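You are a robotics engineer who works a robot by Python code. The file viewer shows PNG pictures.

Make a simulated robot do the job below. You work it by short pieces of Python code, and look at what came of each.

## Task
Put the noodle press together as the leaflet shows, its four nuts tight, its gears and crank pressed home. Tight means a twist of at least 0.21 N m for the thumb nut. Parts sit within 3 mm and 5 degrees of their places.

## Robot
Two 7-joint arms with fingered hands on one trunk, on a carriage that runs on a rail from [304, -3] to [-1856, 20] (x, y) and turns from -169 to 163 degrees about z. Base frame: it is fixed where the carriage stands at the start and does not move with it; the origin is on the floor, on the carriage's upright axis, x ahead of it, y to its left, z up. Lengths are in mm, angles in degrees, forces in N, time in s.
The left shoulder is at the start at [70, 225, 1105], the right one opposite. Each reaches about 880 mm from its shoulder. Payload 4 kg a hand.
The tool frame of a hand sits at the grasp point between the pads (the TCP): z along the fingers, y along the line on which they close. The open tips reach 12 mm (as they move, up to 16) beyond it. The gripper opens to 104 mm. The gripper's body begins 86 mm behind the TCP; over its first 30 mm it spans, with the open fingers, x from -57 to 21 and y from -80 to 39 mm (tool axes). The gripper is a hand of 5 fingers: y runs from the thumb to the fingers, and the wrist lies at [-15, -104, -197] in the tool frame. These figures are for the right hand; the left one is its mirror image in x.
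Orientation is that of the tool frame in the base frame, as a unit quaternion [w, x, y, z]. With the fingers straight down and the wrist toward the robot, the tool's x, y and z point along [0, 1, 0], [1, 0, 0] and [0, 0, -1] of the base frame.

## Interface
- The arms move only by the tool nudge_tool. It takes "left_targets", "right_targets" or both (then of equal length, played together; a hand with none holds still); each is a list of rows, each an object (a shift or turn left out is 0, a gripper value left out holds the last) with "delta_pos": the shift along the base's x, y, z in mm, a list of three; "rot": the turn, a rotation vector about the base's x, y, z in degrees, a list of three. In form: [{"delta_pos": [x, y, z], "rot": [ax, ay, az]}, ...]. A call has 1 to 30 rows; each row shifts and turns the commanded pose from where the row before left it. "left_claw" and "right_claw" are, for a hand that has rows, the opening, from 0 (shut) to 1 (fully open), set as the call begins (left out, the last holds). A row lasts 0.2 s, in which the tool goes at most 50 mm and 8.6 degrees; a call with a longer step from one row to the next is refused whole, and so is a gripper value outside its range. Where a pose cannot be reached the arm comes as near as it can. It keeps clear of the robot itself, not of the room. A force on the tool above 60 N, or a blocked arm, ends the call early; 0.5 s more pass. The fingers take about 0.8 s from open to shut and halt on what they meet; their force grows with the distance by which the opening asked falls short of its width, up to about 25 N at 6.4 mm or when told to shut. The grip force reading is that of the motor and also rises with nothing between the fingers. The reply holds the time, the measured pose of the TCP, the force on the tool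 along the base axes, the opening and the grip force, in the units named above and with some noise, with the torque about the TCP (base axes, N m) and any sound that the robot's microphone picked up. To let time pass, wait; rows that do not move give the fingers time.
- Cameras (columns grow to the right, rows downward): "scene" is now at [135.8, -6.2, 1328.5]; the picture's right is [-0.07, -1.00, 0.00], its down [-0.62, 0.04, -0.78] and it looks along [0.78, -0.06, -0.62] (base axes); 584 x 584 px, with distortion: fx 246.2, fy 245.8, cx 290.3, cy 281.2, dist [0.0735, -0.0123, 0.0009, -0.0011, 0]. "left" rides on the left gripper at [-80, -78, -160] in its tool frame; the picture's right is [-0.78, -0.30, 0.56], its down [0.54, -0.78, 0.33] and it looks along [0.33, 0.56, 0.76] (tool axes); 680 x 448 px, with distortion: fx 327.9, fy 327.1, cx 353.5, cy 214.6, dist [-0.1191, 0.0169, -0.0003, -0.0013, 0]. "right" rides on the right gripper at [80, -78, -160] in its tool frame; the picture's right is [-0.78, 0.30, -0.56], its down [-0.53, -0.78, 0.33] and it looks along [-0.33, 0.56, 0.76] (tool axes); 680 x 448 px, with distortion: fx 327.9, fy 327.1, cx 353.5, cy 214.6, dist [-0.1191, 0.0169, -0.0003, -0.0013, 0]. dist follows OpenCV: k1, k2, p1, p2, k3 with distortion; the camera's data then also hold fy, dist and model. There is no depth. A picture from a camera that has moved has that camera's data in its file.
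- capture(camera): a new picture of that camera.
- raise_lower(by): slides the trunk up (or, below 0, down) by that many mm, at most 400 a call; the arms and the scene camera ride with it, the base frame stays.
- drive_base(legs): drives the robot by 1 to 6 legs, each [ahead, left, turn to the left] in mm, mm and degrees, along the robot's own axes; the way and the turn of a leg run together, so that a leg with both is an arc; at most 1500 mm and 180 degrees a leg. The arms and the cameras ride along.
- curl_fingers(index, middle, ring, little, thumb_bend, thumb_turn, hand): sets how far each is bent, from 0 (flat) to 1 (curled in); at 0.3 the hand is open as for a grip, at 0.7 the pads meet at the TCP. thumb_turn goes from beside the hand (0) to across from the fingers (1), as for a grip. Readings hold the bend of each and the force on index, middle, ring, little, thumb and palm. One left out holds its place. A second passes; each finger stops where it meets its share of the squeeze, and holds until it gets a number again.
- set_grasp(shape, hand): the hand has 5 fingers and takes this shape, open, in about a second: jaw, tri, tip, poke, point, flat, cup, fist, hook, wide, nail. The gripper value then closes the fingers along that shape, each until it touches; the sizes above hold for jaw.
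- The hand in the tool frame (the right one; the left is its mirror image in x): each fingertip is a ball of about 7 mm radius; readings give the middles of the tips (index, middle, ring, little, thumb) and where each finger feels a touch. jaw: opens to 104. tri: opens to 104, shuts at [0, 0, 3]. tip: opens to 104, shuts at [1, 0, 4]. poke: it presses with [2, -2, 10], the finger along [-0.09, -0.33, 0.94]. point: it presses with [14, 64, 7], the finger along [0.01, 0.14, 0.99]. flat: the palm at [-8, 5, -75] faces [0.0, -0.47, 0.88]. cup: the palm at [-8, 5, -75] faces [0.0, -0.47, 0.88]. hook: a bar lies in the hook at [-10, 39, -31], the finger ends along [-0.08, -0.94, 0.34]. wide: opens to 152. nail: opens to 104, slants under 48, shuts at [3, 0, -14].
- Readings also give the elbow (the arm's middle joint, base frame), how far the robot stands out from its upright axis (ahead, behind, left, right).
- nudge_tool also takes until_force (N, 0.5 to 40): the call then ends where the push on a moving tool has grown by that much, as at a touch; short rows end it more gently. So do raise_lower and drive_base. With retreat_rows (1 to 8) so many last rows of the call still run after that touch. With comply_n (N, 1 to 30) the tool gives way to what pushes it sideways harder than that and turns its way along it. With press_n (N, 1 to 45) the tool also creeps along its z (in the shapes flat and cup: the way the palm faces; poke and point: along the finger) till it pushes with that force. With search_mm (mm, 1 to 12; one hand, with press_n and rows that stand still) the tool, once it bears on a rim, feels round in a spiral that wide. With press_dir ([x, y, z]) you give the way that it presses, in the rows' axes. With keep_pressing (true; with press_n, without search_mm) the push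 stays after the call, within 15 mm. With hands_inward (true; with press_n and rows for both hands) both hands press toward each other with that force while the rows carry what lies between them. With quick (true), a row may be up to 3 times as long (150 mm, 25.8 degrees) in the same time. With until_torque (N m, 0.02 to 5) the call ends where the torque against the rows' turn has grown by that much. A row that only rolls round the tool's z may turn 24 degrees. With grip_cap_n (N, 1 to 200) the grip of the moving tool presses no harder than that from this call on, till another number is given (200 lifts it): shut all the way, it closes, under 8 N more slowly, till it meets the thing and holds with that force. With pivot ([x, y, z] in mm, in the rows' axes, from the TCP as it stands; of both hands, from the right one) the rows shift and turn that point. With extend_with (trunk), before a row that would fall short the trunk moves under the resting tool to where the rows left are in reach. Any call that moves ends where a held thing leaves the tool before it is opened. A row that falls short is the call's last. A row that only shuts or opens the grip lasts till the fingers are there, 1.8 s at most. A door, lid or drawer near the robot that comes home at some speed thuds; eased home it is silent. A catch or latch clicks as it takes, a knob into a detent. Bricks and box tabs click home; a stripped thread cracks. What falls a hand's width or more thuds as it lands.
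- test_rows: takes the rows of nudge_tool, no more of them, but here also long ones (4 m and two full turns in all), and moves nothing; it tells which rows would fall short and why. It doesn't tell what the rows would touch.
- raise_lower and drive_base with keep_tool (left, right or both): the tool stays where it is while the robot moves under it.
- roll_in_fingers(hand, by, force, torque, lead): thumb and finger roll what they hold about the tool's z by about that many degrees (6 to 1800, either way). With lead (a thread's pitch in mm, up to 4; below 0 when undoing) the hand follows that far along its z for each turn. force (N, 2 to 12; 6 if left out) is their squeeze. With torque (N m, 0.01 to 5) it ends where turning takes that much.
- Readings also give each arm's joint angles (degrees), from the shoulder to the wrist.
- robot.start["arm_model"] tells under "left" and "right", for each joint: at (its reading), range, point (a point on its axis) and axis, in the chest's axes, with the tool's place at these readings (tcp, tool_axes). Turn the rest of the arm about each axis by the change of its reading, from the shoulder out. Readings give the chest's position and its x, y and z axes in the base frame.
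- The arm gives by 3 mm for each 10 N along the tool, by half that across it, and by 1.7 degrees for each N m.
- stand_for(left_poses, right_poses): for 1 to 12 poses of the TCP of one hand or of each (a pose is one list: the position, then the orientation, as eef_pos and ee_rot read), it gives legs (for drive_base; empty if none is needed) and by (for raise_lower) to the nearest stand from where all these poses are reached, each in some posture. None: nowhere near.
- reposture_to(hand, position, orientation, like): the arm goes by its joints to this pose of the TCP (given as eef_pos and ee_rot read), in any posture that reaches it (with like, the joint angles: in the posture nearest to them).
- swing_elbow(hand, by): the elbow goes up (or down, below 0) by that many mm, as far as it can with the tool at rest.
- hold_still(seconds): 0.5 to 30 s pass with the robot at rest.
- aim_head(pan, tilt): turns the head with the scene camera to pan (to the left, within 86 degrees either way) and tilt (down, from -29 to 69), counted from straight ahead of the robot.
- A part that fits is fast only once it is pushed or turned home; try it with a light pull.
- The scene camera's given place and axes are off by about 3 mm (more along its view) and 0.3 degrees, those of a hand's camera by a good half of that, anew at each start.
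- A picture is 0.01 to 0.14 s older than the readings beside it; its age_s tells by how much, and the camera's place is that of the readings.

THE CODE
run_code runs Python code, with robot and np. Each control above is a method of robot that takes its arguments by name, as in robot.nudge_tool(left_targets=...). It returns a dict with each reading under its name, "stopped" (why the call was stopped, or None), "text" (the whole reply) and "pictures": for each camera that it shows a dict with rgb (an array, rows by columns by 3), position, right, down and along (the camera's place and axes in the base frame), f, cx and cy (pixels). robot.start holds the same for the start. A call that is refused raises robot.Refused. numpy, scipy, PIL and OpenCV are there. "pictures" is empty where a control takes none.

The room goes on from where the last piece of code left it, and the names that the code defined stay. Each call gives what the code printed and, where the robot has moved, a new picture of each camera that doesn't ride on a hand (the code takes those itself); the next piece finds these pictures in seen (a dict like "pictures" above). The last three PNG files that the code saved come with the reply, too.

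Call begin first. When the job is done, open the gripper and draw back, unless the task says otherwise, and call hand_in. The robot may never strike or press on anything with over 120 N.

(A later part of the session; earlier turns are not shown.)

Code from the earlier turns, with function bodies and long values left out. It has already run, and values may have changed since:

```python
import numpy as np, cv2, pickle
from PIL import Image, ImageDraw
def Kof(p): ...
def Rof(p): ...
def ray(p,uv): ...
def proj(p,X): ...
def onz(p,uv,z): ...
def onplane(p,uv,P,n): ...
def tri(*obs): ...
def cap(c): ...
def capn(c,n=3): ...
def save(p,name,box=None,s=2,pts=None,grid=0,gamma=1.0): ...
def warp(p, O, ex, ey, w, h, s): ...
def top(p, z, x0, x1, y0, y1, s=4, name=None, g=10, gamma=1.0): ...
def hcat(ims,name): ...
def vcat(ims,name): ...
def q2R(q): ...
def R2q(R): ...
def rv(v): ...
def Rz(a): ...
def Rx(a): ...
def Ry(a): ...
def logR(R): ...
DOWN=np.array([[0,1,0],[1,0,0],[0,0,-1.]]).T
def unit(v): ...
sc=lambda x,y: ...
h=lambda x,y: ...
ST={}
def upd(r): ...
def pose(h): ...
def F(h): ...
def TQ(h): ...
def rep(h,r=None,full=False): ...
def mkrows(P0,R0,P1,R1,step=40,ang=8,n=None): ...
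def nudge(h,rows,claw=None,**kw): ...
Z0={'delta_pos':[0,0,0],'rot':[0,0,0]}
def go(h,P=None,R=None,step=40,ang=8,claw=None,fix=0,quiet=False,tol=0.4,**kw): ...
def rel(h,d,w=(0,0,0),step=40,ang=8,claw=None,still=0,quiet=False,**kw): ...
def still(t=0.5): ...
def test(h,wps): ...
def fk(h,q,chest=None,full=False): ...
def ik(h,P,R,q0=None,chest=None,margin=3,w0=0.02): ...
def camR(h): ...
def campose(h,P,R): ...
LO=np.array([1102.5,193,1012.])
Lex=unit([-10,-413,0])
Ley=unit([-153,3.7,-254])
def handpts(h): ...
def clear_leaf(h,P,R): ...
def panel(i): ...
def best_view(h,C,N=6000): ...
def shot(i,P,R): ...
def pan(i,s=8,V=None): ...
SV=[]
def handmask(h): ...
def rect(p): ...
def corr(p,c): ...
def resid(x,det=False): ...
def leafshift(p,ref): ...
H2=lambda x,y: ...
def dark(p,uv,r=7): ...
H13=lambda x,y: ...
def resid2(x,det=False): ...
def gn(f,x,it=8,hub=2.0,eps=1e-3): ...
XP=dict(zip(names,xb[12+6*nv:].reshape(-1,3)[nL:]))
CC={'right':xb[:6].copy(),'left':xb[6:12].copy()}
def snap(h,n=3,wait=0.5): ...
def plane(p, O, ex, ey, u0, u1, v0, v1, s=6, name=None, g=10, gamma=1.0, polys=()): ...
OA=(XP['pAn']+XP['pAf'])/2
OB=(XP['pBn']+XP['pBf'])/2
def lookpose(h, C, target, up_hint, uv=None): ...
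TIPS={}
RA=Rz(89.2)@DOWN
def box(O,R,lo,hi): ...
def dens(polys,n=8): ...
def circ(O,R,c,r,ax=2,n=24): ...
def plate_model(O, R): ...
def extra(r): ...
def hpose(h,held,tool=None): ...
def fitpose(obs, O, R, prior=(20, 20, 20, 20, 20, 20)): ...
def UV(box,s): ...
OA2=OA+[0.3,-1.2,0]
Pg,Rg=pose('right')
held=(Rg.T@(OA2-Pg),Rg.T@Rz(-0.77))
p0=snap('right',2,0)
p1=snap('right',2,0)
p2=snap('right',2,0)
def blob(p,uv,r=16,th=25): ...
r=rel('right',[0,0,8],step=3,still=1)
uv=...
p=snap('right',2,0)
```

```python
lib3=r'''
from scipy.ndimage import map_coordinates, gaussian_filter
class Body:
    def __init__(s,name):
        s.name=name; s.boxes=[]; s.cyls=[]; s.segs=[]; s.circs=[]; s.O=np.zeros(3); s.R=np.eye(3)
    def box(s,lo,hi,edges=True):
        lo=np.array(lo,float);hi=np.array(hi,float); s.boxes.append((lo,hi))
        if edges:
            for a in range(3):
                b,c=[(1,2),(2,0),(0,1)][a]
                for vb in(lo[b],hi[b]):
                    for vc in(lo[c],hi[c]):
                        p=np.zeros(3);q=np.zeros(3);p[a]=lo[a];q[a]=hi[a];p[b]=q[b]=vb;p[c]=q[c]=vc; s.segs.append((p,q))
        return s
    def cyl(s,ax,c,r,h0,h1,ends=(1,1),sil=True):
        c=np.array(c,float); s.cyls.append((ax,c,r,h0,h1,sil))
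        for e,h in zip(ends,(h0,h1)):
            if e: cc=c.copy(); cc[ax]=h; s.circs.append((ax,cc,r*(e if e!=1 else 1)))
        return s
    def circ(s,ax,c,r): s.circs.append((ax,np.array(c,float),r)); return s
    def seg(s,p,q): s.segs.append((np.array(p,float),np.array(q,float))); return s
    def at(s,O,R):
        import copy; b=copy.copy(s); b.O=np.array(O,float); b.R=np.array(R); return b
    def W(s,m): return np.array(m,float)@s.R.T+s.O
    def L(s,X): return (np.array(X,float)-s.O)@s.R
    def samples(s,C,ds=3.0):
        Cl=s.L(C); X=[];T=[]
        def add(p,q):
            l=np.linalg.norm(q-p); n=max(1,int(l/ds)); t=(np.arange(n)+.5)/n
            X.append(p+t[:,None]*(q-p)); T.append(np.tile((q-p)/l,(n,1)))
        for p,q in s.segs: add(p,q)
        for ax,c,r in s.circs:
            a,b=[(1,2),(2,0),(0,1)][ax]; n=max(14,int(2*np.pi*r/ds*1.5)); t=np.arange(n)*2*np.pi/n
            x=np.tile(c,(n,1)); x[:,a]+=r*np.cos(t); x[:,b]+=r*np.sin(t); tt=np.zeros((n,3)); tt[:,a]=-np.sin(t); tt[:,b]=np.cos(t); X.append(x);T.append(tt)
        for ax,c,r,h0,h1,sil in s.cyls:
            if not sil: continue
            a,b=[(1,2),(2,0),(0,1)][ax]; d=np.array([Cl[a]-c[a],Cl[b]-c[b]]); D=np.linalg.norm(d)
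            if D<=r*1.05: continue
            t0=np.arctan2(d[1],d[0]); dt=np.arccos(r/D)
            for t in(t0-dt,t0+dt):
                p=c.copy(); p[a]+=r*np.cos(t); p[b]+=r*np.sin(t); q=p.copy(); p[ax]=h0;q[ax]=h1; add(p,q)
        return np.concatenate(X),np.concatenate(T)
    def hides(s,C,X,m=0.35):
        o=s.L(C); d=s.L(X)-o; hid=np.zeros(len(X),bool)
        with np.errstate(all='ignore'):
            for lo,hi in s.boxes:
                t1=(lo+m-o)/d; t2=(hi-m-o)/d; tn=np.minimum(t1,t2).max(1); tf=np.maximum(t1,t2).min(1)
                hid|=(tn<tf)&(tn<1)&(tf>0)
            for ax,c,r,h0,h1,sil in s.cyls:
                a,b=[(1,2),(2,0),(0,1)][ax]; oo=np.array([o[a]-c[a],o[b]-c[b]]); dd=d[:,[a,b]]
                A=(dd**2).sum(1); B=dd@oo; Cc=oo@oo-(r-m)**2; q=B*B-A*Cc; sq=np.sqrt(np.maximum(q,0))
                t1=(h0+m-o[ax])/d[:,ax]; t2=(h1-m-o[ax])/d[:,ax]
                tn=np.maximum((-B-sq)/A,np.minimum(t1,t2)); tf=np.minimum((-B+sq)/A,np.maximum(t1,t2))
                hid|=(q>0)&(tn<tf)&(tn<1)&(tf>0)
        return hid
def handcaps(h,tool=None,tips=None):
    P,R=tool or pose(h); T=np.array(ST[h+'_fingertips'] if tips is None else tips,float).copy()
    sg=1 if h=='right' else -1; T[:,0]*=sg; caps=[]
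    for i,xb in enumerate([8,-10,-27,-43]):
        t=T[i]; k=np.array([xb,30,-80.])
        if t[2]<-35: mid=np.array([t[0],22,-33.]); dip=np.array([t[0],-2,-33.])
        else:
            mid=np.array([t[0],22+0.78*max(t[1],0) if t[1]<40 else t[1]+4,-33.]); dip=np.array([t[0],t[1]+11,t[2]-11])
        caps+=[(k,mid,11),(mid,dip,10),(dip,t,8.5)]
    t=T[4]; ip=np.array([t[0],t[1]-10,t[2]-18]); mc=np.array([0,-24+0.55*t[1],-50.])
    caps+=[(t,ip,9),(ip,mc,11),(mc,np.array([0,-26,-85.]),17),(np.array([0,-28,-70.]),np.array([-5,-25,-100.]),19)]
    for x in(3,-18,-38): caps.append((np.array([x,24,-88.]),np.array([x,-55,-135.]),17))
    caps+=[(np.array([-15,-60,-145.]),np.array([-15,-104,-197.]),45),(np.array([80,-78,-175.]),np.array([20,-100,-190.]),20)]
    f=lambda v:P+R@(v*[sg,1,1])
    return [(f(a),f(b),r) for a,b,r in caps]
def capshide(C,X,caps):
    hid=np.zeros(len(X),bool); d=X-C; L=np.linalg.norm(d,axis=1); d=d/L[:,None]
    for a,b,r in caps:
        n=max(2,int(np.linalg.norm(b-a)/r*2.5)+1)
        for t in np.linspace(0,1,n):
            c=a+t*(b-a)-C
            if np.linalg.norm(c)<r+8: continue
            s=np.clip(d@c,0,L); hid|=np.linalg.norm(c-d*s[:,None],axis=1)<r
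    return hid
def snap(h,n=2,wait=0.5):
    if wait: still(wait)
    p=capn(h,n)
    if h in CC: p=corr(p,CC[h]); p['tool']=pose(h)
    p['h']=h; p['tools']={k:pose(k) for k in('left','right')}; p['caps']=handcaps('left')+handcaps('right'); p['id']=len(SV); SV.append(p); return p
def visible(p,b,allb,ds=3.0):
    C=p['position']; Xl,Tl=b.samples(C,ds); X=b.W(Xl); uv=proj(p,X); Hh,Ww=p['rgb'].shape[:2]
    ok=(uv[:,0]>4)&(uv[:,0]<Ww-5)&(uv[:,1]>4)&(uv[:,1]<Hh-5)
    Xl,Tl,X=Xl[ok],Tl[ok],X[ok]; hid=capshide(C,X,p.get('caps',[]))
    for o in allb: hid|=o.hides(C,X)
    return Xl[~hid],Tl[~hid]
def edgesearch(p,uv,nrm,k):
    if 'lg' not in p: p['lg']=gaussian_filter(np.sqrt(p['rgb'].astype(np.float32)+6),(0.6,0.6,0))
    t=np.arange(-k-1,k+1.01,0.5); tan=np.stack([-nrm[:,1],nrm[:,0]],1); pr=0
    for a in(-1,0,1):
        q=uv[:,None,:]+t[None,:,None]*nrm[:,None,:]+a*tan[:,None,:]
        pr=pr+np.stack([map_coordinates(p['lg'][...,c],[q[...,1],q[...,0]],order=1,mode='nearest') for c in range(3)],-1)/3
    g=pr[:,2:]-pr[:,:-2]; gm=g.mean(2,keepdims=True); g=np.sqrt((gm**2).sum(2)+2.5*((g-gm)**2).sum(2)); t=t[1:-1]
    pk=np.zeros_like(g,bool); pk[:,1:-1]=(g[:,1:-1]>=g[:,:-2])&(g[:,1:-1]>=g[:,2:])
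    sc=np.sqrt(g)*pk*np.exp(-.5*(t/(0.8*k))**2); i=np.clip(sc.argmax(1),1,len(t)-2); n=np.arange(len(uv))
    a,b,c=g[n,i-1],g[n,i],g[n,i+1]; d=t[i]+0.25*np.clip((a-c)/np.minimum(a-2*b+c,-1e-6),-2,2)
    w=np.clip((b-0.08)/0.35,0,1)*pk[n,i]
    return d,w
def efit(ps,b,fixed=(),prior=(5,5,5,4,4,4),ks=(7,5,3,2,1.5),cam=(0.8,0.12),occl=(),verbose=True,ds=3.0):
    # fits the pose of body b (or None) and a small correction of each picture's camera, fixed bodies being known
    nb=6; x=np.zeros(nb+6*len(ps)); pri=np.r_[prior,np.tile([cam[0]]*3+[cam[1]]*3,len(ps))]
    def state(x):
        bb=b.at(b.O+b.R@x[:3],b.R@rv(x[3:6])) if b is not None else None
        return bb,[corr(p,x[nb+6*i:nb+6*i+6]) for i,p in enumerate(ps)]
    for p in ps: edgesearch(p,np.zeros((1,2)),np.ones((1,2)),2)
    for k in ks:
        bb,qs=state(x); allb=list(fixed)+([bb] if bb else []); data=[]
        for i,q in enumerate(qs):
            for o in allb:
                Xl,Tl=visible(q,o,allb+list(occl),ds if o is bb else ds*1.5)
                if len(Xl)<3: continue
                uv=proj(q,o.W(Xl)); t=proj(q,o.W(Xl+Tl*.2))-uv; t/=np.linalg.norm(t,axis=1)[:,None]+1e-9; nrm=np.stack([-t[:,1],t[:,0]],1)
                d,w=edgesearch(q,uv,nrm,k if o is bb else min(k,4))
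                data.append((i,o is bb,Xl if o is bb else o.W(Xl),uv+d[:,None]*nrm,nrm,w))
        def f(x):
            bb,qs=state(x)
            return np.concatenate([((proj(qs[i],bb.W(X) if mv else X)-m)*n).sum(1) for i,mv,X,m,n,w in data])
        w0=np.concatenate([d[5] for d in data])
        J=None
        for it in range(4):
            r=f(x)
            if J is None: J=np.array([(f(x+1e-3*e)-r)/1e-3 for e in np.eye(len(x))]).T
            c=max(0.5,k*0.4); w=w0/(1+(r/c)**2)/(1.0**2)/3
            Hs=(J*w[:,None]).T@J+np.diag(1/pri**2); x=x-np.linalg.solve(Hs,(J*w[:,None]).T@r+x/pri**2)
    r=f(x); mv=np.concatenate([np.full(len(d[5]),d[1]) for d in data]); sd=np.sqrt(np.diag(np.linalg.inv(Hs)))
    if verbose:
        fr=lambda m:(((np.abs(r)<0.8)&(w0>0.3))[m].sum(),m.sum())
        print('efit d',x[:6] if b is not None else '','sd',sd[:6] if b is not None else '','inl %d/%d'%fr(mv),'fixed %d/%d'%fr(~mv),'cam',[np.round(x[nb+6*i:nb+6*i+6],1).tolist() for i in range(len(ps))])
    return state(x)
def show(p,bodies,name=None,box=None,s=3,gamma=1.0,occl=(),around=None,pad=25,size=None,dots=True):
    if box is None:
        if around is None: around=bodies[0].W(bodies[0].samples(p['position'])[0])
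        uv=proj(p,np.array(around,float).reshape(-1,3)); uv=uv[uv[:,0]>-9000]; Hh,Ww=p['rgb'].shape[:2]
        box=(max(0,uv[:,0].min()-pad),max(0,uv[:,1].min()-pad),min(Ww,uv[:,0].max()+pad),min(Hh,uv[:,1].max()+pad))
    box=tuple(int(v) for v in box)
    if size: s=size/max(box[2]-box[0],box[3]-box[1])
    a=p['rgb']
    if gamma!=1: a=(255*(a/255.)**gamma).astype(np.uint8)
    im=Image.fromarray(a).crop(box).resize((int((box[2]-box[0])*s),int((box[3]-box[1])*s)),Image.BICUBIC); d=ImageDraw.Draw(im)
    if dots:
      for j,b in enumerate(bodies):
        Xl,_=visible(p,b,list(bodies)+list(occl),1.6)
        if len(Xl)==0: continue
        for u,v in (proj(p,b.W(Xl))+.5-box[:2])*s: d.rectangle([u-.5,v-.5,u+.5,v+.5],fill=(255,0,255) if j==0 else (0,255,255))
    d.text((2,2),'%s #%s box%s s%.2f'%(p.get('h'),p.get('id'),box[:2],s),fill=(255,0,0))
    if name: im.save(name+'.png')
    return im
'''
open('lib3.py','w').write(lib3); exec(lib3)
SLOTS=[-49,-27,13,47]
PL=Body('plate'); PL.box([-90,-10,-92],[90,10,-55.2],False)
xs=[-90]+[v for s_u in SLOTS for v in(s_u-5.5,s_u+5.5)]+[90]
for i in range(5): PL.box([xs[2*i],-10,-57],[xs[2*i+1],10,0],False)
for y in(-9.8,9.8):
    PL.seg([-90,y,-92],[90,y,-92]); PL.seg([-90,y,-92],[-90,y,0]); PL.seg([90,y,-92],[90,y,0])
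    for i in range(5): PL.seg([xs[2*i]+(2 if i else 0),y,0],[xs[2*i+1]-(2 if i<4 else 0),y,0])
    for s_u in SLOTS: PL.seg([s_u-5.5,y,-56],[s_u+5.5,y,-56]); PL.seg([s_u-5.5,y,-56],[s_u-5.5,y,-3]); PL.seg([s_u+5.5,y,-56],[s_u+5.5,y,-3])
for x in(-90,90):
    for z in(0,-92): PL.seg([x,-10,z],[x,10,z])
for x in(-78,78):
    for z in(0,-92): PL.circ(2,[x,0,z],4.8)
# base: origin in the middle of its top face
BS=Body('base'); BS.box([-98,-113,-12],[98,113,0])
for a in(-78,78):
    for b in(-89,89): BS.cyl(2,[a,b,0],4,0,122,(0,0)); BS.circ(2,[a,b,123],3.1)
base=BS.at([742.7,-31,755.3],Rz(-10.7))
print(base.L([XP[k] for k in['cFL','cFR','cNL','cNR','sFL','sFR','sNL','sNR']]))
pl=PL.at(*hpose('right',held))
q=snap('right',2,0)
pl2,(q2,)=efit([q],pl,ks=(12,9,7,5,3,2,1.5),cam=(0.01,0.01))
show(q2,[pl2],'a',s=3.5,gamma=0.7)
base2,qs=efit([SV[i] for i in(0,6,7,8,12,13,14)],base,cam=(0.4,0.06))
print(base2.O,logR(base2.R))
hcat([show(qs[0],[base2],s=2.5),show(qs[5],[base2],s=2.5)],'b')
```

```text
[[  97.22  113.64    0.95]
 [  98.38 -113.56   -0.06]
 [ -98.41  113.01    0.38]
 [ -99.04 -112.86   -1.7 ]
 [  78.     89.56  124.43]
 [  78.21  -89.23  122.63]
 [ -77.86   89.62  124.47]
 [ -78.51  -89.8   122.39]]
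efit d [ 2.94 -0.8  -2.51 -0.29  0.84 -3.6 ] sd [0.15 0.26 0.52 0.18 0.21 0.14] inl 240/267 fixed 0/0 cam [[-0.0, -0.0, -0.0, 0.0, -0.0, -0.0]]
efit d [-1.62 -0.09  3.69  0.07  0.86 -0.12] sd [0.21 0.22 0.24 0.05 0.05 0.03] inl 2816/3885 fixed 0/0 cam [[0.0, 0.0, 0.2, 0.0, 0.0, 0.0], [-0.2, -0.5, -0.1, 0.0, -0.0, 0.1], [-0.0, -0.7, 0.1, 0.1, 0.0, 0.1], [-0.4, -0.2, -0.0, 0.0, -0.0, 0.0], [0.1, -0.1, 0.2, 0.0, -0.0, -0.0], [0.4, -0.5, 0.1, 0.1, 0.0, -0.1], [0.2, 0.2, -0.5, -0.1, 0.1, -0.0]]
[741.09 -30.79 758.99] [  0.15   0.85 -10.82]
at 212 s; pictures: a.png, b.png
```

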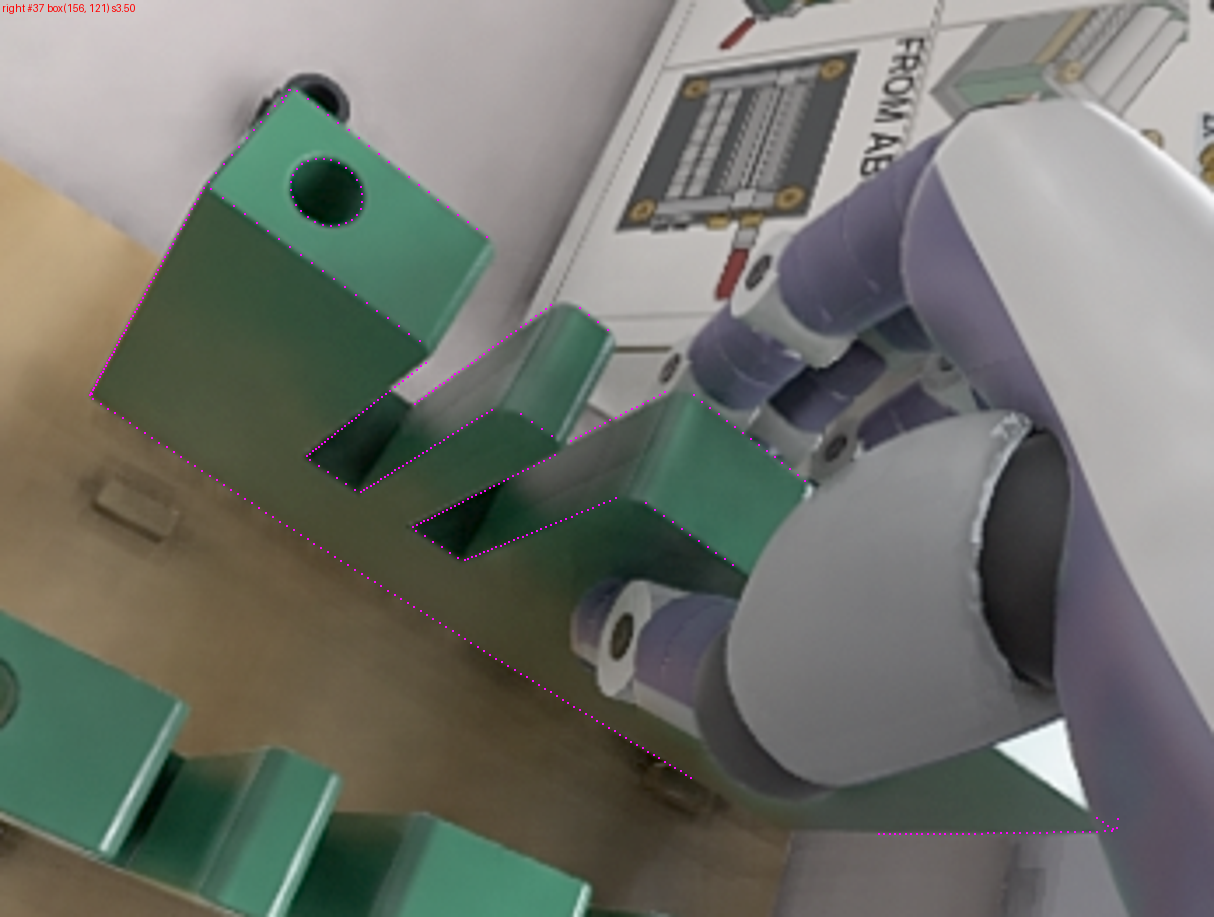

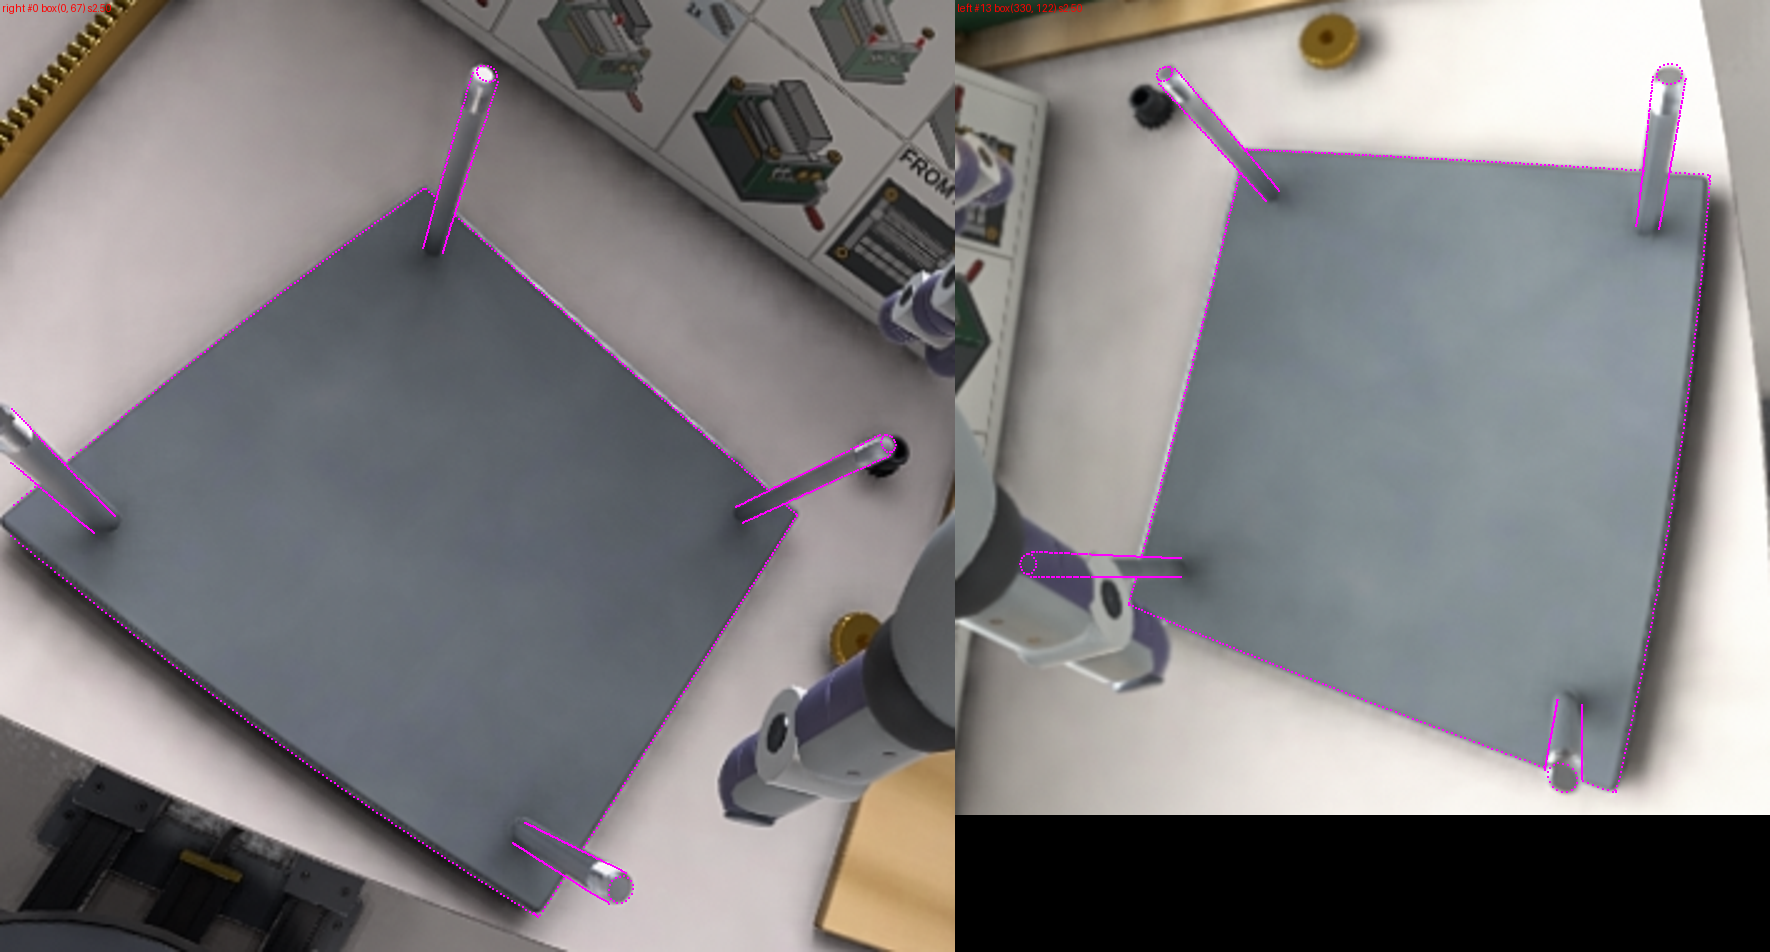

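```python
def mkbase(a=98,b=113,H=123,su=78,sv=89):
    B=Body('base'); B.box([-a,-b,-12],[a,b,0],False)
    for s_u in(-1,1): B.seg([s_u*a,-b,0],[s_u*a,b,0]); B.seg([-a,s_u*b,0],[a,s_u*b,0])
    for x in(-su,su):
        for y in(-sv,sv): B.cyl(2,[x,y,0],4,0,H-1,(0,0)); B.circ(2,[x,y,H],3.1)
    return B
for i in range(18):
    if 'caps' not in SV[i]: SV[i]['caps']=handcaps(SV[i]['h'],SV[i]['tool'],TIPS['jaw',1]*[1 if SV[i]['h']=='right' else -1,1,1])
vs=[SV[i] for i in(0,1,6,7,8,12,13,14,16)]
ST_=Body('studs')
for x in(-78,78):
    for y in(-89,89): ST_.cyl(2,[x,y,0],4,5,122,(0,0)); ST_.circ(2,[x,y,123],3.1)
b3,qs=efit(vs,ST_.at(base.O,base.R),prior=(5,5,5,.01,.01,2),cam=(0.3,0.05),ks=(4,3,2,1.5),ds=2); print(b3.O,logR(b3.R))
hcat([plane(qs[k],b3.O,-b3.R[:,1],b3.R[:,0],-125,125,-110,110,2.4,g=0,polys=[[(-113,-98),(113,-98),(113,98),(-113,98),(-113,-98)]]+[[(x+4*np.cos(t),y+4*np.sin(t)) for t in np.linspace(0,6.3,14)] for x in(-89,89) for y in(-78,78)]) for k in(2,3,6)],'a')
hcat([show(qs[k],[b3],around=b3.W([[x,y,123],[x,y,105]]),pad=10,size=300) for k,x,y in[(0,-78,-89),(1,78,-89),(2,-78,89),(3,78,89),(6,-78,-89),(8,78,89)]],'b')
```

```text
efit d [-0.16 -0.22  2.04  0.    0.   -0.07] sd [0.14 0.15 0.29 0.01 0.01 0.03] inl 2173/3285 fixed 0/0 cam [[0.0, -0.1, 0.1, -0.0, 0.0, 0.0], [-0.1, 0.0, -0.1, 0.0, -0.0, -0.0], [-0.2, -0.3, 0.1, 0.0, -0.0, 0.0], [-0.2, -0.2, -0.1, 0.0, -0.0, 0.0], [-0.3, -0.3, -0.1, 0.0, -0.0, 0.0], [0.1, -0.2, 0.1, 0.0, -0.0, -0.0], [0.2, -0.1, -0.2, -0.0, 0.0, -0.0], [0.2, 0.3, -0.4, -0.1, 0.0, -0.0], [0.1, -0.4, 0.3, 0.0, -0.0, -0.0]]
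[742.5  -31.19 757.34] [  0.     0.   -10.77]
at 212 s; pictures: a.png, b.png
```

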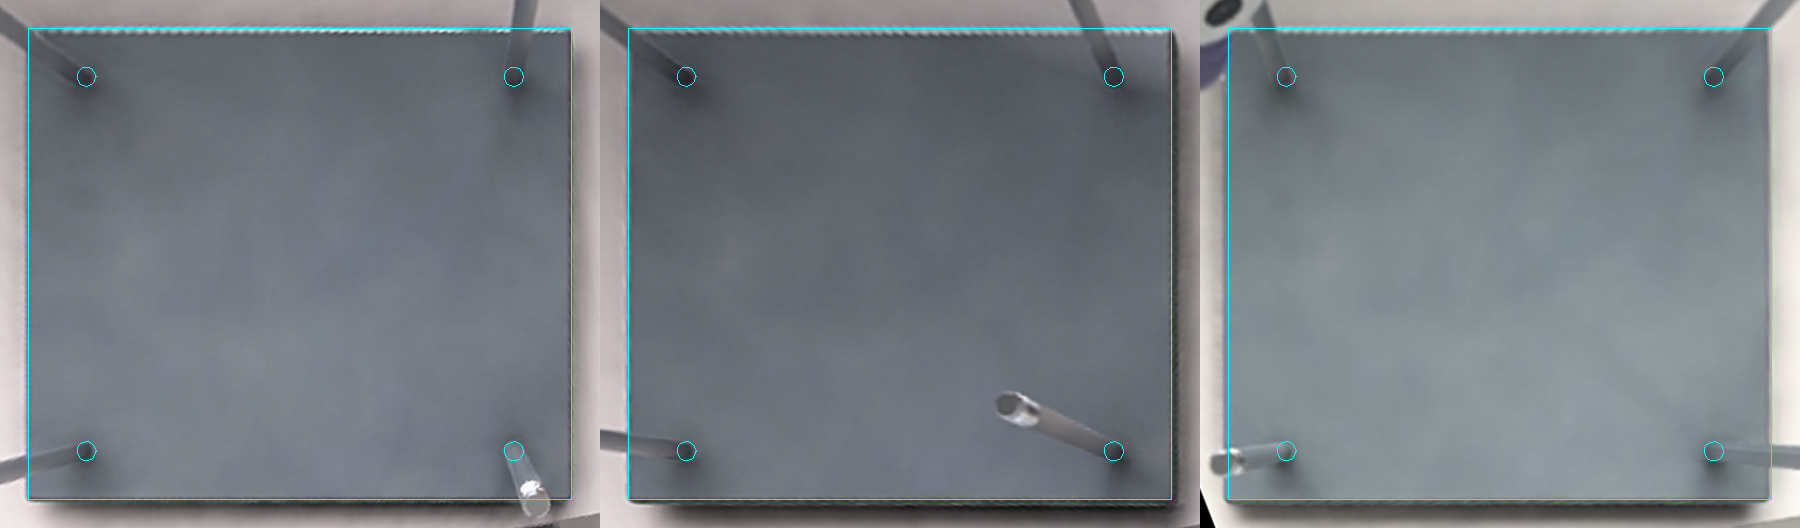

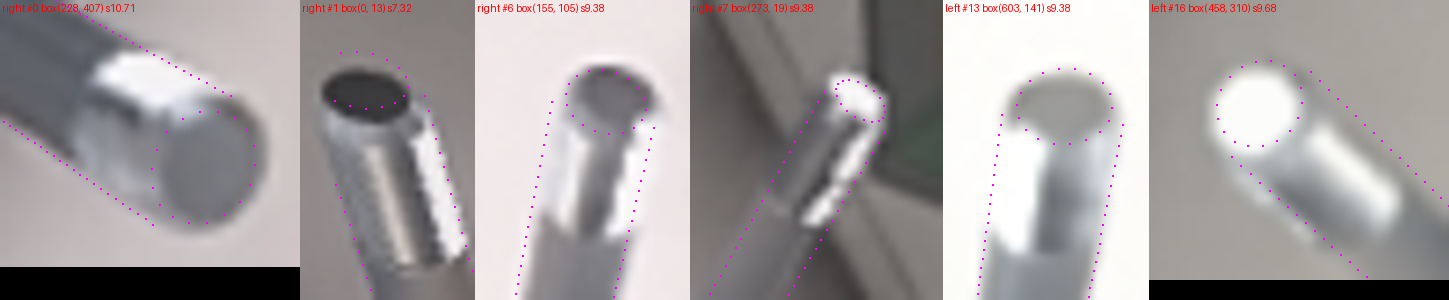

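```python
base=mkbase().at([742.5,-31.2,756.5],Rz(-10.77))
lib4=r'''
TZ=744.5
def armcaps(h,tool,tips=None,q=None):
    caps=handcaps(h,tool,tips)
    if q is not None:
        _,_,pts=fk(h,q,full=True); P,R=tool; w=P+R@np.array([-15 if h=='right' else 15,-104,-197.])
        caps=caps+[(w,pts[3],50),(pts[3],pts[1],62)]
    return caps
def caps2sph(caps):
    C=[];Rr=[]
    for a,b,r in caps:
        n=max(2,int(np.linalg.norm(b-a)/r*1.5)+1); C.append(np.linspace(a,b,n)); Rr+= [r]*n
    return np.concatenate(C),np.array(Rr,float)
def bodydist(b,C):
    L=b.L(C); d=np.full(len(C),1e9)
    for lo,hi in b.boxes:
        e=np.maximum(lo-L,L-hi); d=np.minimum(d,np.linalg.norm(np.maximum(e,0),axis=1)+np.minimum(e.max(1),0))
    for ax,c,r,h0,h1,_ in b.cyls:
        a,bb=[(1,2),(2,0),(0,1)][ax]; e=np.stack([np.hypot(L[:,a]-c[a],L[:,bb]-c[bb])-r,np.maximum(h0-L[:,ax],L[:,ax]-h1)],1)
        d=np.minimum(d,np.linalg.norm(np.maximum(e,0),axis=1)+np.minimum(e.max(1),0))
    return d
ROOM=Body('room'); ROOM.box([603,-790,0],[1145,1500,TZ],False); ROOM.box([1100,-560,900],[1300,1500,940],False); ROOM.box([1143,-2000,0],[1400,1500,2000],False)
LEAF=Body('leaflet').box([-3,-3,-8],[418,300,3],False).at(LO,np.array([Lex,Ley,np.cross(Lex,Ley)]).T)
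LOOSE={}
def clearance(h,tool,bodies=(),tips=None,q=None,other=None,det=False):
    C,r=caps2sph(armcaps(h,tool,tips,q)); out={}
    for b in [ROOM,LEAF]+list(LOOSE.values())+list(bodies): out[b.name]=min(out.get(b.name,1e9),(bodydist(b,C)-r).min())
    if other is not None:
        C2,r2=caps2sph(other); out['other']=(np.linalg.norm(C[:,None]-C2[None],axis=2)-r[:,None]-r2[None]).min()
    if det: return {k:round(float(v),1) for k,v in out.items() if v<60}
    return min(out.values())
def findview(h,pts,dirn,dist=(200,330),cone=25,bodies=(),other=None,minclear=35,N=1500,occl=(),seed=0,q0=None,maxturn=110):
    # dirn: wanted direction from the target to the camera
    rng=np.random.default_rng(seed); pts=np.array(pts,float); T=pts.mean(0); dirn=unit(dirn); cands=[]
    for k in range(N):
        w=rng.normal(size=3); w-=dirn*(w@dirn); a=cone*np.sqrt(rng.uniform()); d=rv(unit(w)*a)@dirn; D=rng.uniform(*dist); C=T+d*D
        u=rng.uniform(110,330); v=rng.uniform(90,330); uv=(u if h=='right' else 707-u,v)
        P,R=lookpose(h,C,T,DOWN,uv); roll=rng.uniform(-100,100); Rr=rv(d*roll); R=Rr@R; P=C+Rr@(P-C)
        turn=np.linalg.norm(logR(R@DOWN.T))
        if turn>maxturn: continue
        q=proj(campose(h,P,R),pts)
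        if q[:,0].min()<15 or q[:,0].max()>665 or q[:,1].min()<15 or q[:,1].max()>433: continue
        if capshide(C,pts,handcaps(h,(P,R))+(list(other) if other is not None else [])).any(): continue
        if any(o.hides(C,pts).any() for o in occl): continue
        cands.append((D+2.0*a+0.5*turn,P,R))
    cands.sort(key=lambda c:c[0]); n=0
    for sc_,P,R in cands:
        if clearance(h,(P,R),bodies,other=other)<minclear: continue
        q,e=ik(h,P,R,q0,margin=8); n+=1
        if n>40: break
        if e>1: continue
        if clearance(h,(P,R),bodies,q=q,other=other)<minclear: continue
        print('view',np.round(P),'rot',np.round(logR(R@DOWN.T)),'cam',np.round(campose(h,P,R)['position']),'q',np.round(q),clearance(h,(P,R),bodies,q=q,other=other,det=True))
        return P,R
    print('no view',len(cands),n)
def pathclear(h,wps,bodies=(),other='now',tips=None):
    oh='left' if h=='right' else 'right'
    if isinstance(other,str): other=armcaps(oh,pose(oh),q=ST[oh+'_joint angles'])
    P0,R0=pose(h); q=np.array(ST[h+'_joint angles']); worst={}; me=0
    for P,R in wps:
        P=np.array(P,float); w=logR(R@R0.T); n=int(max(2,np.linalg.norm(P-P0)/25,np.linalg.norm(w)/8))
        for t in np.arange(1,n+1)/n:
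            tool=(P0+t*(P-P0),rv(w*t)@R0); q,e=ik(h,*tool,q); me=max(me,e)
            for k,v in clearance(h,tool,bodies,tips,q,other,True).items(): worst[k]=min(worst.get(k,1e9),v)
        P0,R0=P,R
    print('path',worst,'ikerr %.1f'%me,'q',np.round(q)); return min(list(worst.values())+[60]),me
def safego(h,wps,bodies=(),minclear=12,claw=None,**kw):
    c,e=pathclear(h,wps,bodies); assert c>=minclear and e<3,'path not clear'
    for P,R in wps:
        r=go(h,P,R,quiet=True,claw=claw,**kw)
        assert not r['stopped']
    return r
'''
open('lib4.py','w').write(lib4); exec(lib4)
def go(h,P=None,R=None,step=40,ang=8,claw=None,fix=0,quiet=False,tol=0.5,**kw):
    P0,R0=pose(h)
    P=P0 if P is None else np.array(P,float); R=R0 if R is None else R
    rows=mkrows(P0,R0,P,R,step,ang)
    while rows:
        r=nudge(h,rows[:30],claw,**kw); rows=rows[30:]
        if r['stopped']: break
    for i in range(fix):
        if r['stopped']: break
        P0,R0=pose(h)
        if np.linalg.norm(P-P0)<tol and np.linalg.norm(logR(R@R0.T))<0.25: break
        if np.linalg.norm(P-P0)>15: break
        r=nudge(h,mkrows(P0,R0,P,R,step,ang)+[Z0])
    P0,R0=pose(h); e=np.linalg.norm(P-P0); ea=np.linalg.norm(logR(R@R0.T))
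    if not quiet or r['stopped'] or e>9 or ea>2:
        rep(h,r)
        if e>9 or ea>2: print('   off by %.1f mm %.1f deg'%(e,ea), ST[h+'_joint angles'])
    return r
def extra(r):
    skip=('t:','left_','right_','trunk travel','robot x','stands out','chest','head pan','left joints allow','right joints allow','stopped in')
    return ' | '.join(l for l in r['text'].split('\n') if l.strip() and not l.startswith(skip))
def rep(h,r=None,full=False):
    P,R=pose(h)
    s='%s P%s F%s T%s gap %.1f ff%s'%(h[0],np.round(P,1).tolist(),np.round(F(h),1).tolist(),np.round(TQ(h),2).tolist(),ST[h+'_finger_gap'],ST[h+'_finger forces'][:5])
    if full: s+='\n   j%s z%s y%s elbow%s\n   tips%s'%(ST[h+'_joint angles'],np.round(R[:,2],3).tolist(),np.round(R[:,1],3).tolist(),ST[h+'_elbow'],ST[h+'_fingertips'])
    if r is not None:
        e=extra(r); st=r.get('stopped')
        if st and 'changed by as much as was asked' in st: st=st.split(':')[0]+' by asked force'
        if st or e: s+='\n   STOP=%s :: %s'%(st,e)
    print(s)
LOOSE['leftparts']=Body('leftparts').box([610,160,TZ],[1070,620,792],False)
LOOSE['rightparts']=Body('rightparts').box([610,-650,TZ],[1070,-180,785],False)
LOOSE['hopper']=Body('hopper').box([840,-600,TZ],[1070,-510,825],False)
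LOOSE['plateB']=PL.at(OB,Rz(-0.6))
P,R=pose('right'); held=(R.T@(pl2.O-P),R.T@pl2.R)
def toolfor(held,O,Rb): 
    R=Rb@held[1].T; return O-R@held[0],R
tgtA=PL.at(base.W([0,89,123+92+8]),base.R)
Pt,Rt=toolfor(held,tgtA.O,tgtA.R); qt=ik('right',Pt,Rt)[0]
vw=findview('left',np.r_[tgtA.W([[-90,10,-92],[90,10,-92],[-90,10,0],[90,10,0]]),base.W([[-78,89,60],[78,89,60]])],base.R@[0,1,0.45],bodies=[base,tgtA],other=armcaps('right',(Pt,Rt),q=qt)[:-2],N=2500)
```

```text
view [786. 150. 885.] rot [-65.  25. -23.] cam [ 795.  281. 1026.] q [ 43.  58. -52.  94. 133. -57.   5.] {'leftparts': 45.1, 'plate': 53.7}
at 212 s; pictures: none, as the robot has not moved
```

```python
P,R=pose('right')
wps=[([960,-292,875],R),([810,-292,900],R),([790,-280,985],R),(Pt+[0,0,22],Rt)]
safego('right',wps,[base],step=30)
rep('right',full=True)
vw=(vw[0]+[0,25,8],vw[1])
safego('left',[([780,300,950],vw[1]),vw],[base,PL.at(*hpose('right',held))])
def lookboth(b,fixed,ks=(10,7,5,3,2,1.5),pri=(5,5,5,4,4,4),hs=('right','left'),name='a',size=850,gamma=0.8,around=None,**kw):
    still(0.5); ps=[snap(h,2,0) for h in hs]
    b2,qs=efit(ps,b,fixed,prior=pri,ks=ks,**kw)
    if name: hcat([show(q,[b2]+list(fixed),size=size,gamma=gamma,pad=40,around=around) for q in qs],name)
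    return b2,qs
pl,qs=lookboth(PL.at(*hpose('right',held)),[base])
def plerr(pl,v): print('bottom holes rel stud tops',base.L(pl.W([[-78,0,-92],[78,0,-92]]))-[[-78,v,123],[78,v,123]],'rot',logR(base.R.T@pl.R))
plerr(pl,89)
```

```text
path {'leaflet': 28.3, 'plate': 28.5} ikerr 0.0 q [ 91.  25. -80. 105.  95. -63.  -3.]
r P[759.6, 57.3, 973.0] F[0.1, -0.1, -6.5] T[-0.02, 0.02, 0.04] gap 10.9 ff[15.0, 5.2, 2.1, 1.3, 23.5]
   j[91.4, 24.9, -80.8, 104.6, 95.5, -61.6, -3.7] z[0.011, 0.009, -1.0] y[0.122, 0.993, 0.011] elbow[680.9, -357.0, 1118.0]
   tips[[3.9, 15.5, 4.4], [-11.3, 14.0, 4.3], [-27.2, 12.7, 0.0], [-44.0, 10.5, -12.1], [-0.4, -15.1, 3.3]]
path {'leftparts': 52.4} ikerr 0.0 q [ 52.  63. -63.  93. 142. -57.  -1.]
efit d [ 0.36  0.22  1.65  0.05 -0.26 -2.64] sd [0.26 0.34 0.35 0.18 0.13 0.13] inl 503/677 fixed 388/558 cam [[0.1, 0.2, -0.2, -0.1, -0.0, -0.0], [2.4, 0.3, 1.2, -0.1, 0.2, -0.1]]
bottom holes rel stud tops [[ 3.37  5.25 25.95]
 [ 3.21 -1.69 26.61]] rot [ 0.41 -0.25 -2.55]
at 223 s; pictures: scene, a.png
```

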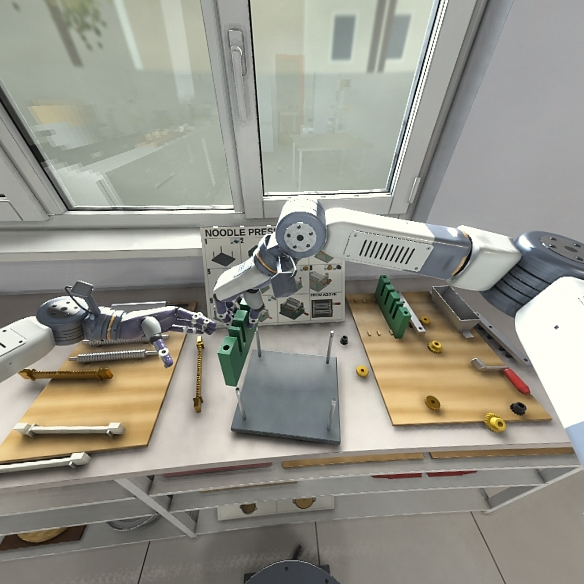

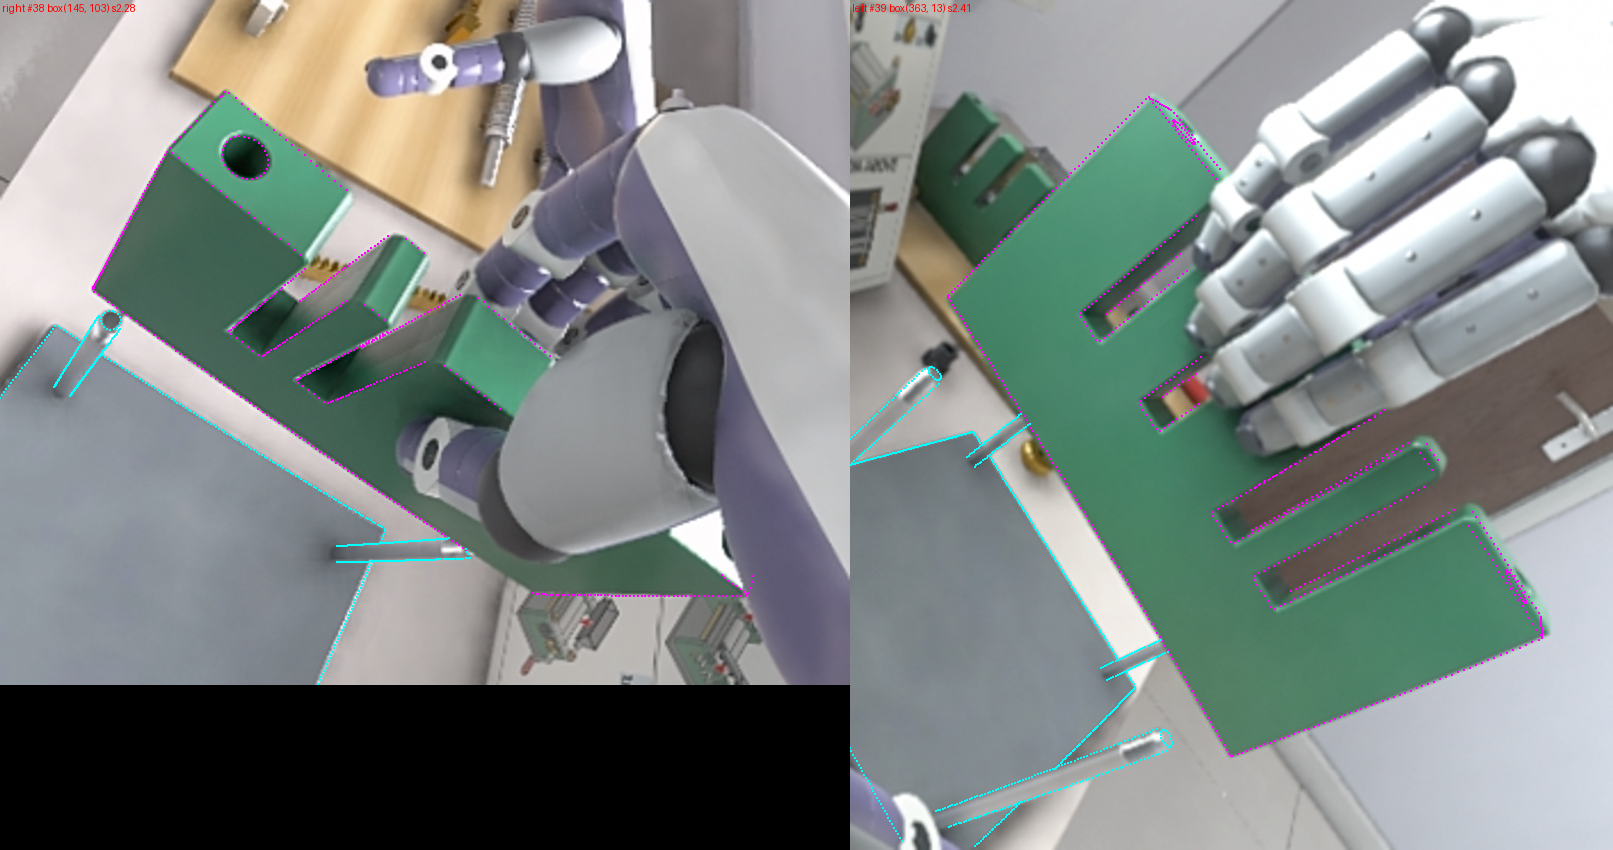

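```python
def sethold(h,b):
    global held
    P,R=pose(h); held=(R.T@(b.O-P),R.T@b.R); return held
def moveheld(h,b,O,Rb,fix=1,**kw):
    hd=sethold(h,b); P,R=toolfor(hd,np.array(O,float),Rb); r=go(h,P,R,fix=fix,quiet=True,**kw); return b.at(*hpose(h,hd))
for z in (8,4):
    pl=moveheld('right',pl,base.W([0,89,123+92+z]),base.R,step=8,ang=2)
    pl,qs=lookboth(pl,[base],ks=(6,4,3,2,1.5)); plerr(pl,89)
```

```text
efit d [ 0.89 -1.34  0.62 -0.19  0.47  0.25] sd [0.25 0.34 0.34 0.17 0.12 0.12] inl 513/668 fixed 384/536 cam [[0.9, 0.1, -0.9, -0.1, 0.0, -0.0], [2.4, 0.4, 1.4, -0.0, 0.3, -0.0]]
bottom holes rel stud tops [[-0.99 -0.53  9.3 ]
 [-1.    1.01  7.68]] rot [-0.31  0.59  0.57]
efit d [ 0.16  1.56 -1.05  0.07  0.28 -0.  ] sd [0.25 0.35 0.4  0.17 0.12 0.13] inl 523/661 fixed 322/453 cam [[0.8, -0.2, -0.9, -0.1, 0.0, 0.0], [2.3, 0.4, 1.4, -0.0, 0.3, -0.0]]
bottom holes rel stud tops [[-2.41  1.78  4.36]
 [-2.41  2.07  4.62]] rot [ 0.25 -0.1   0.11]
at 227 s; pictures: scene, a.png
```

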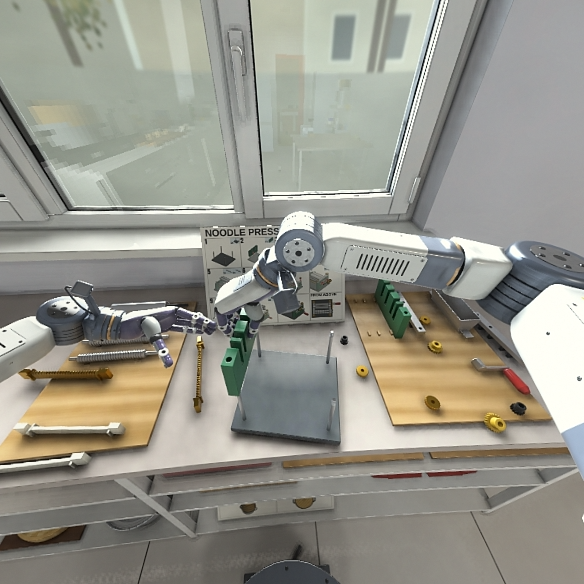

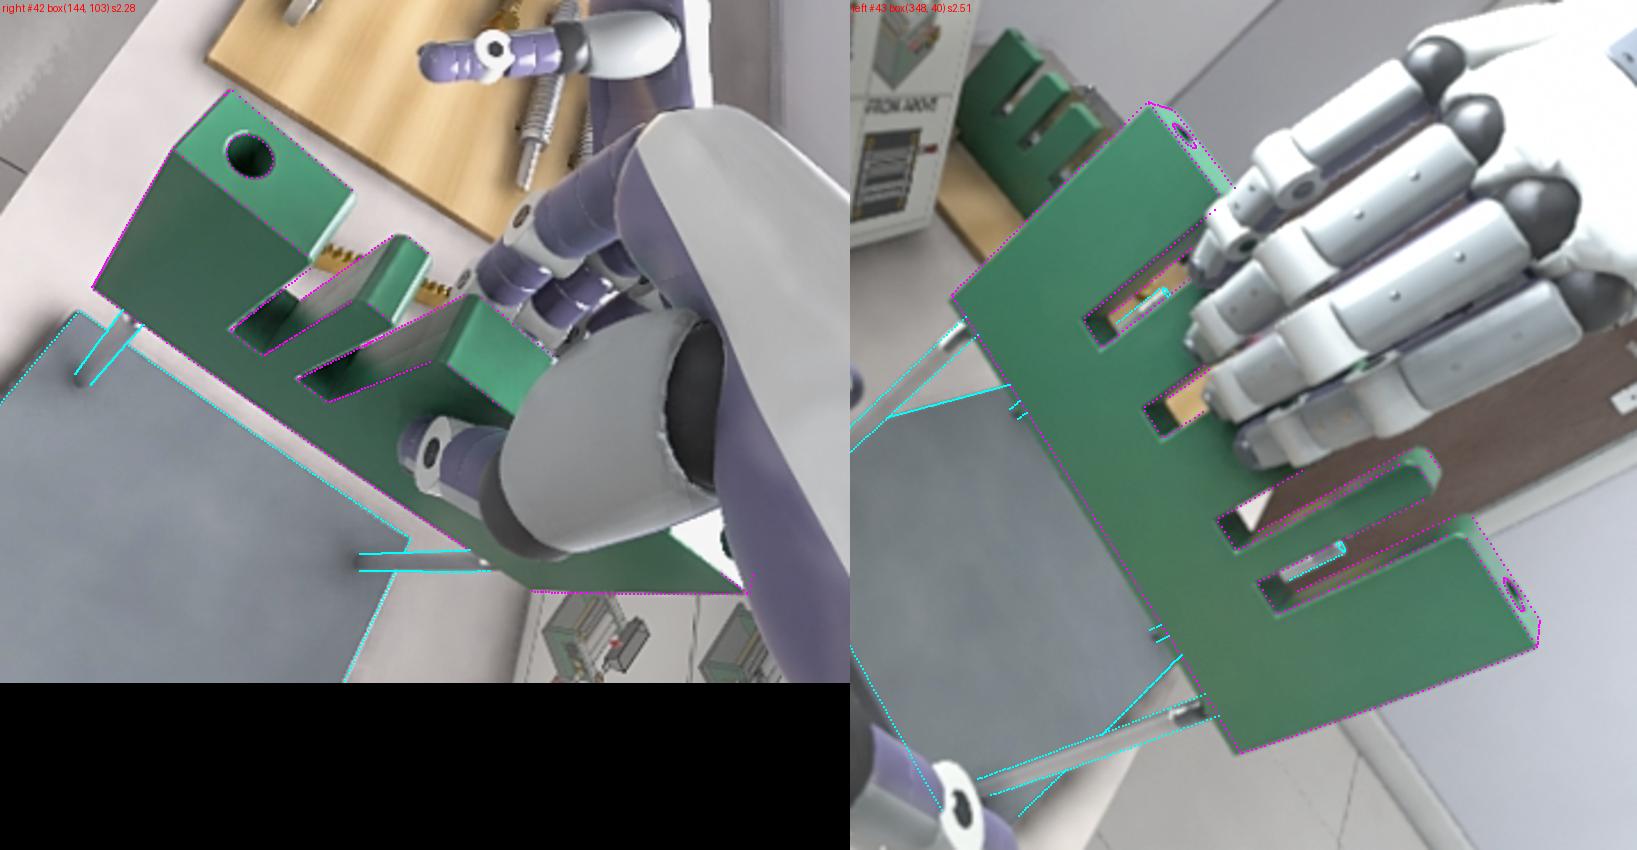

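```python
def servo(h,b,O,Rb,fixed,pts,tol=0.7,n=5,gain=0.9,hs=('right','left'),**kw):
    for i in range(n):
        e=b.W(pts)-(np.array(pts)@Rb.T+O); el=e@base.R
        if np.abs(el[:,:2]).max()<tol and np.abs(el[:,2]).max()<2: break
        hd=sethold(h,b); P0,R0=pose(h); P,R=toolfor(hd,np.array(O,float),Rb); d=(P-P0)*gain; w=logR(R@R0.T)*gain
        rel(h,d,w,step=6,ang=2,quiet=True)
        b,qs=lookboth(b.at(*hpose(h,hd)),fixed,ks=(5,3,2,1.5),hs=hs,verbose=False,**kw)
        P1,R1=pose(h); e=(b.W(pts)-(np.array(pts)@Rb.T+O))@base.R
        print('cmd',np.round(d,1),np.round(w,1),'read',np.round(P1-P0,1),np.round(logR(R1@R0.T),1),'err',np.round(e,1).tolist(),'rot',np.round(logR(Rb.T@b.R),1))
    return b
HB=[[-78,0,-92],[78,0,-92]]
pl=servo('right',pl,base.W([0,89,123+92+3]),base.R,[base],HB)
```

```text
cmd [ 2.  -1.9 -1.3] [-0.2  0.1 -0.1] read [ 2.1 -2.8 -2.6] [-0.4  0.1 -0.7] err [[0.1, -0.6, -0.4], [0.1, -1.5, -0.3]] rot [-0.3 -0.  -0.3]
cmd [0.  0.6 0.3] [ 0.3 -0.   0.3] read [0.  1.8 1. ] [0.5 0.1 0.7] err [[-0.8, -0.2, 0.0], [-0.8, -0.1, -0.2]] rot [0.1 0.1 0. ]
cmd [0.6 0.2 0.1] [-0.1 -0.1 -0. ] read [ 0.4 -0.2 -0.8] [0. 0. 0.] err [[-0.1, 1.2, -1.2], [-0.1, 1.3, -1.6]] rot [0.1 0.1 0. ]
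cmd [-0.2 -1.   1.3] [-0.1 -0.1 -0. ] read [-1.3 -1.5  2.5] [-0.6 -0.3 -0. ] err [[-0.2, -0.7, 2.8], [-0.2, -1.1, 2.7]] rot [-0.   0.1 -0.1]
cmd [ 0.2  0.7 -2.5] [ 0.  -0.1  0.1] read [ 2.9  0.9 -2.4] [0. 0. 0.] err [[0.2, 0.8, -0.5], [0.2, 0.3, -0.7]] rot [-0.1  0.  -0.2]
at 232 s; pictures: scene, a.png
```

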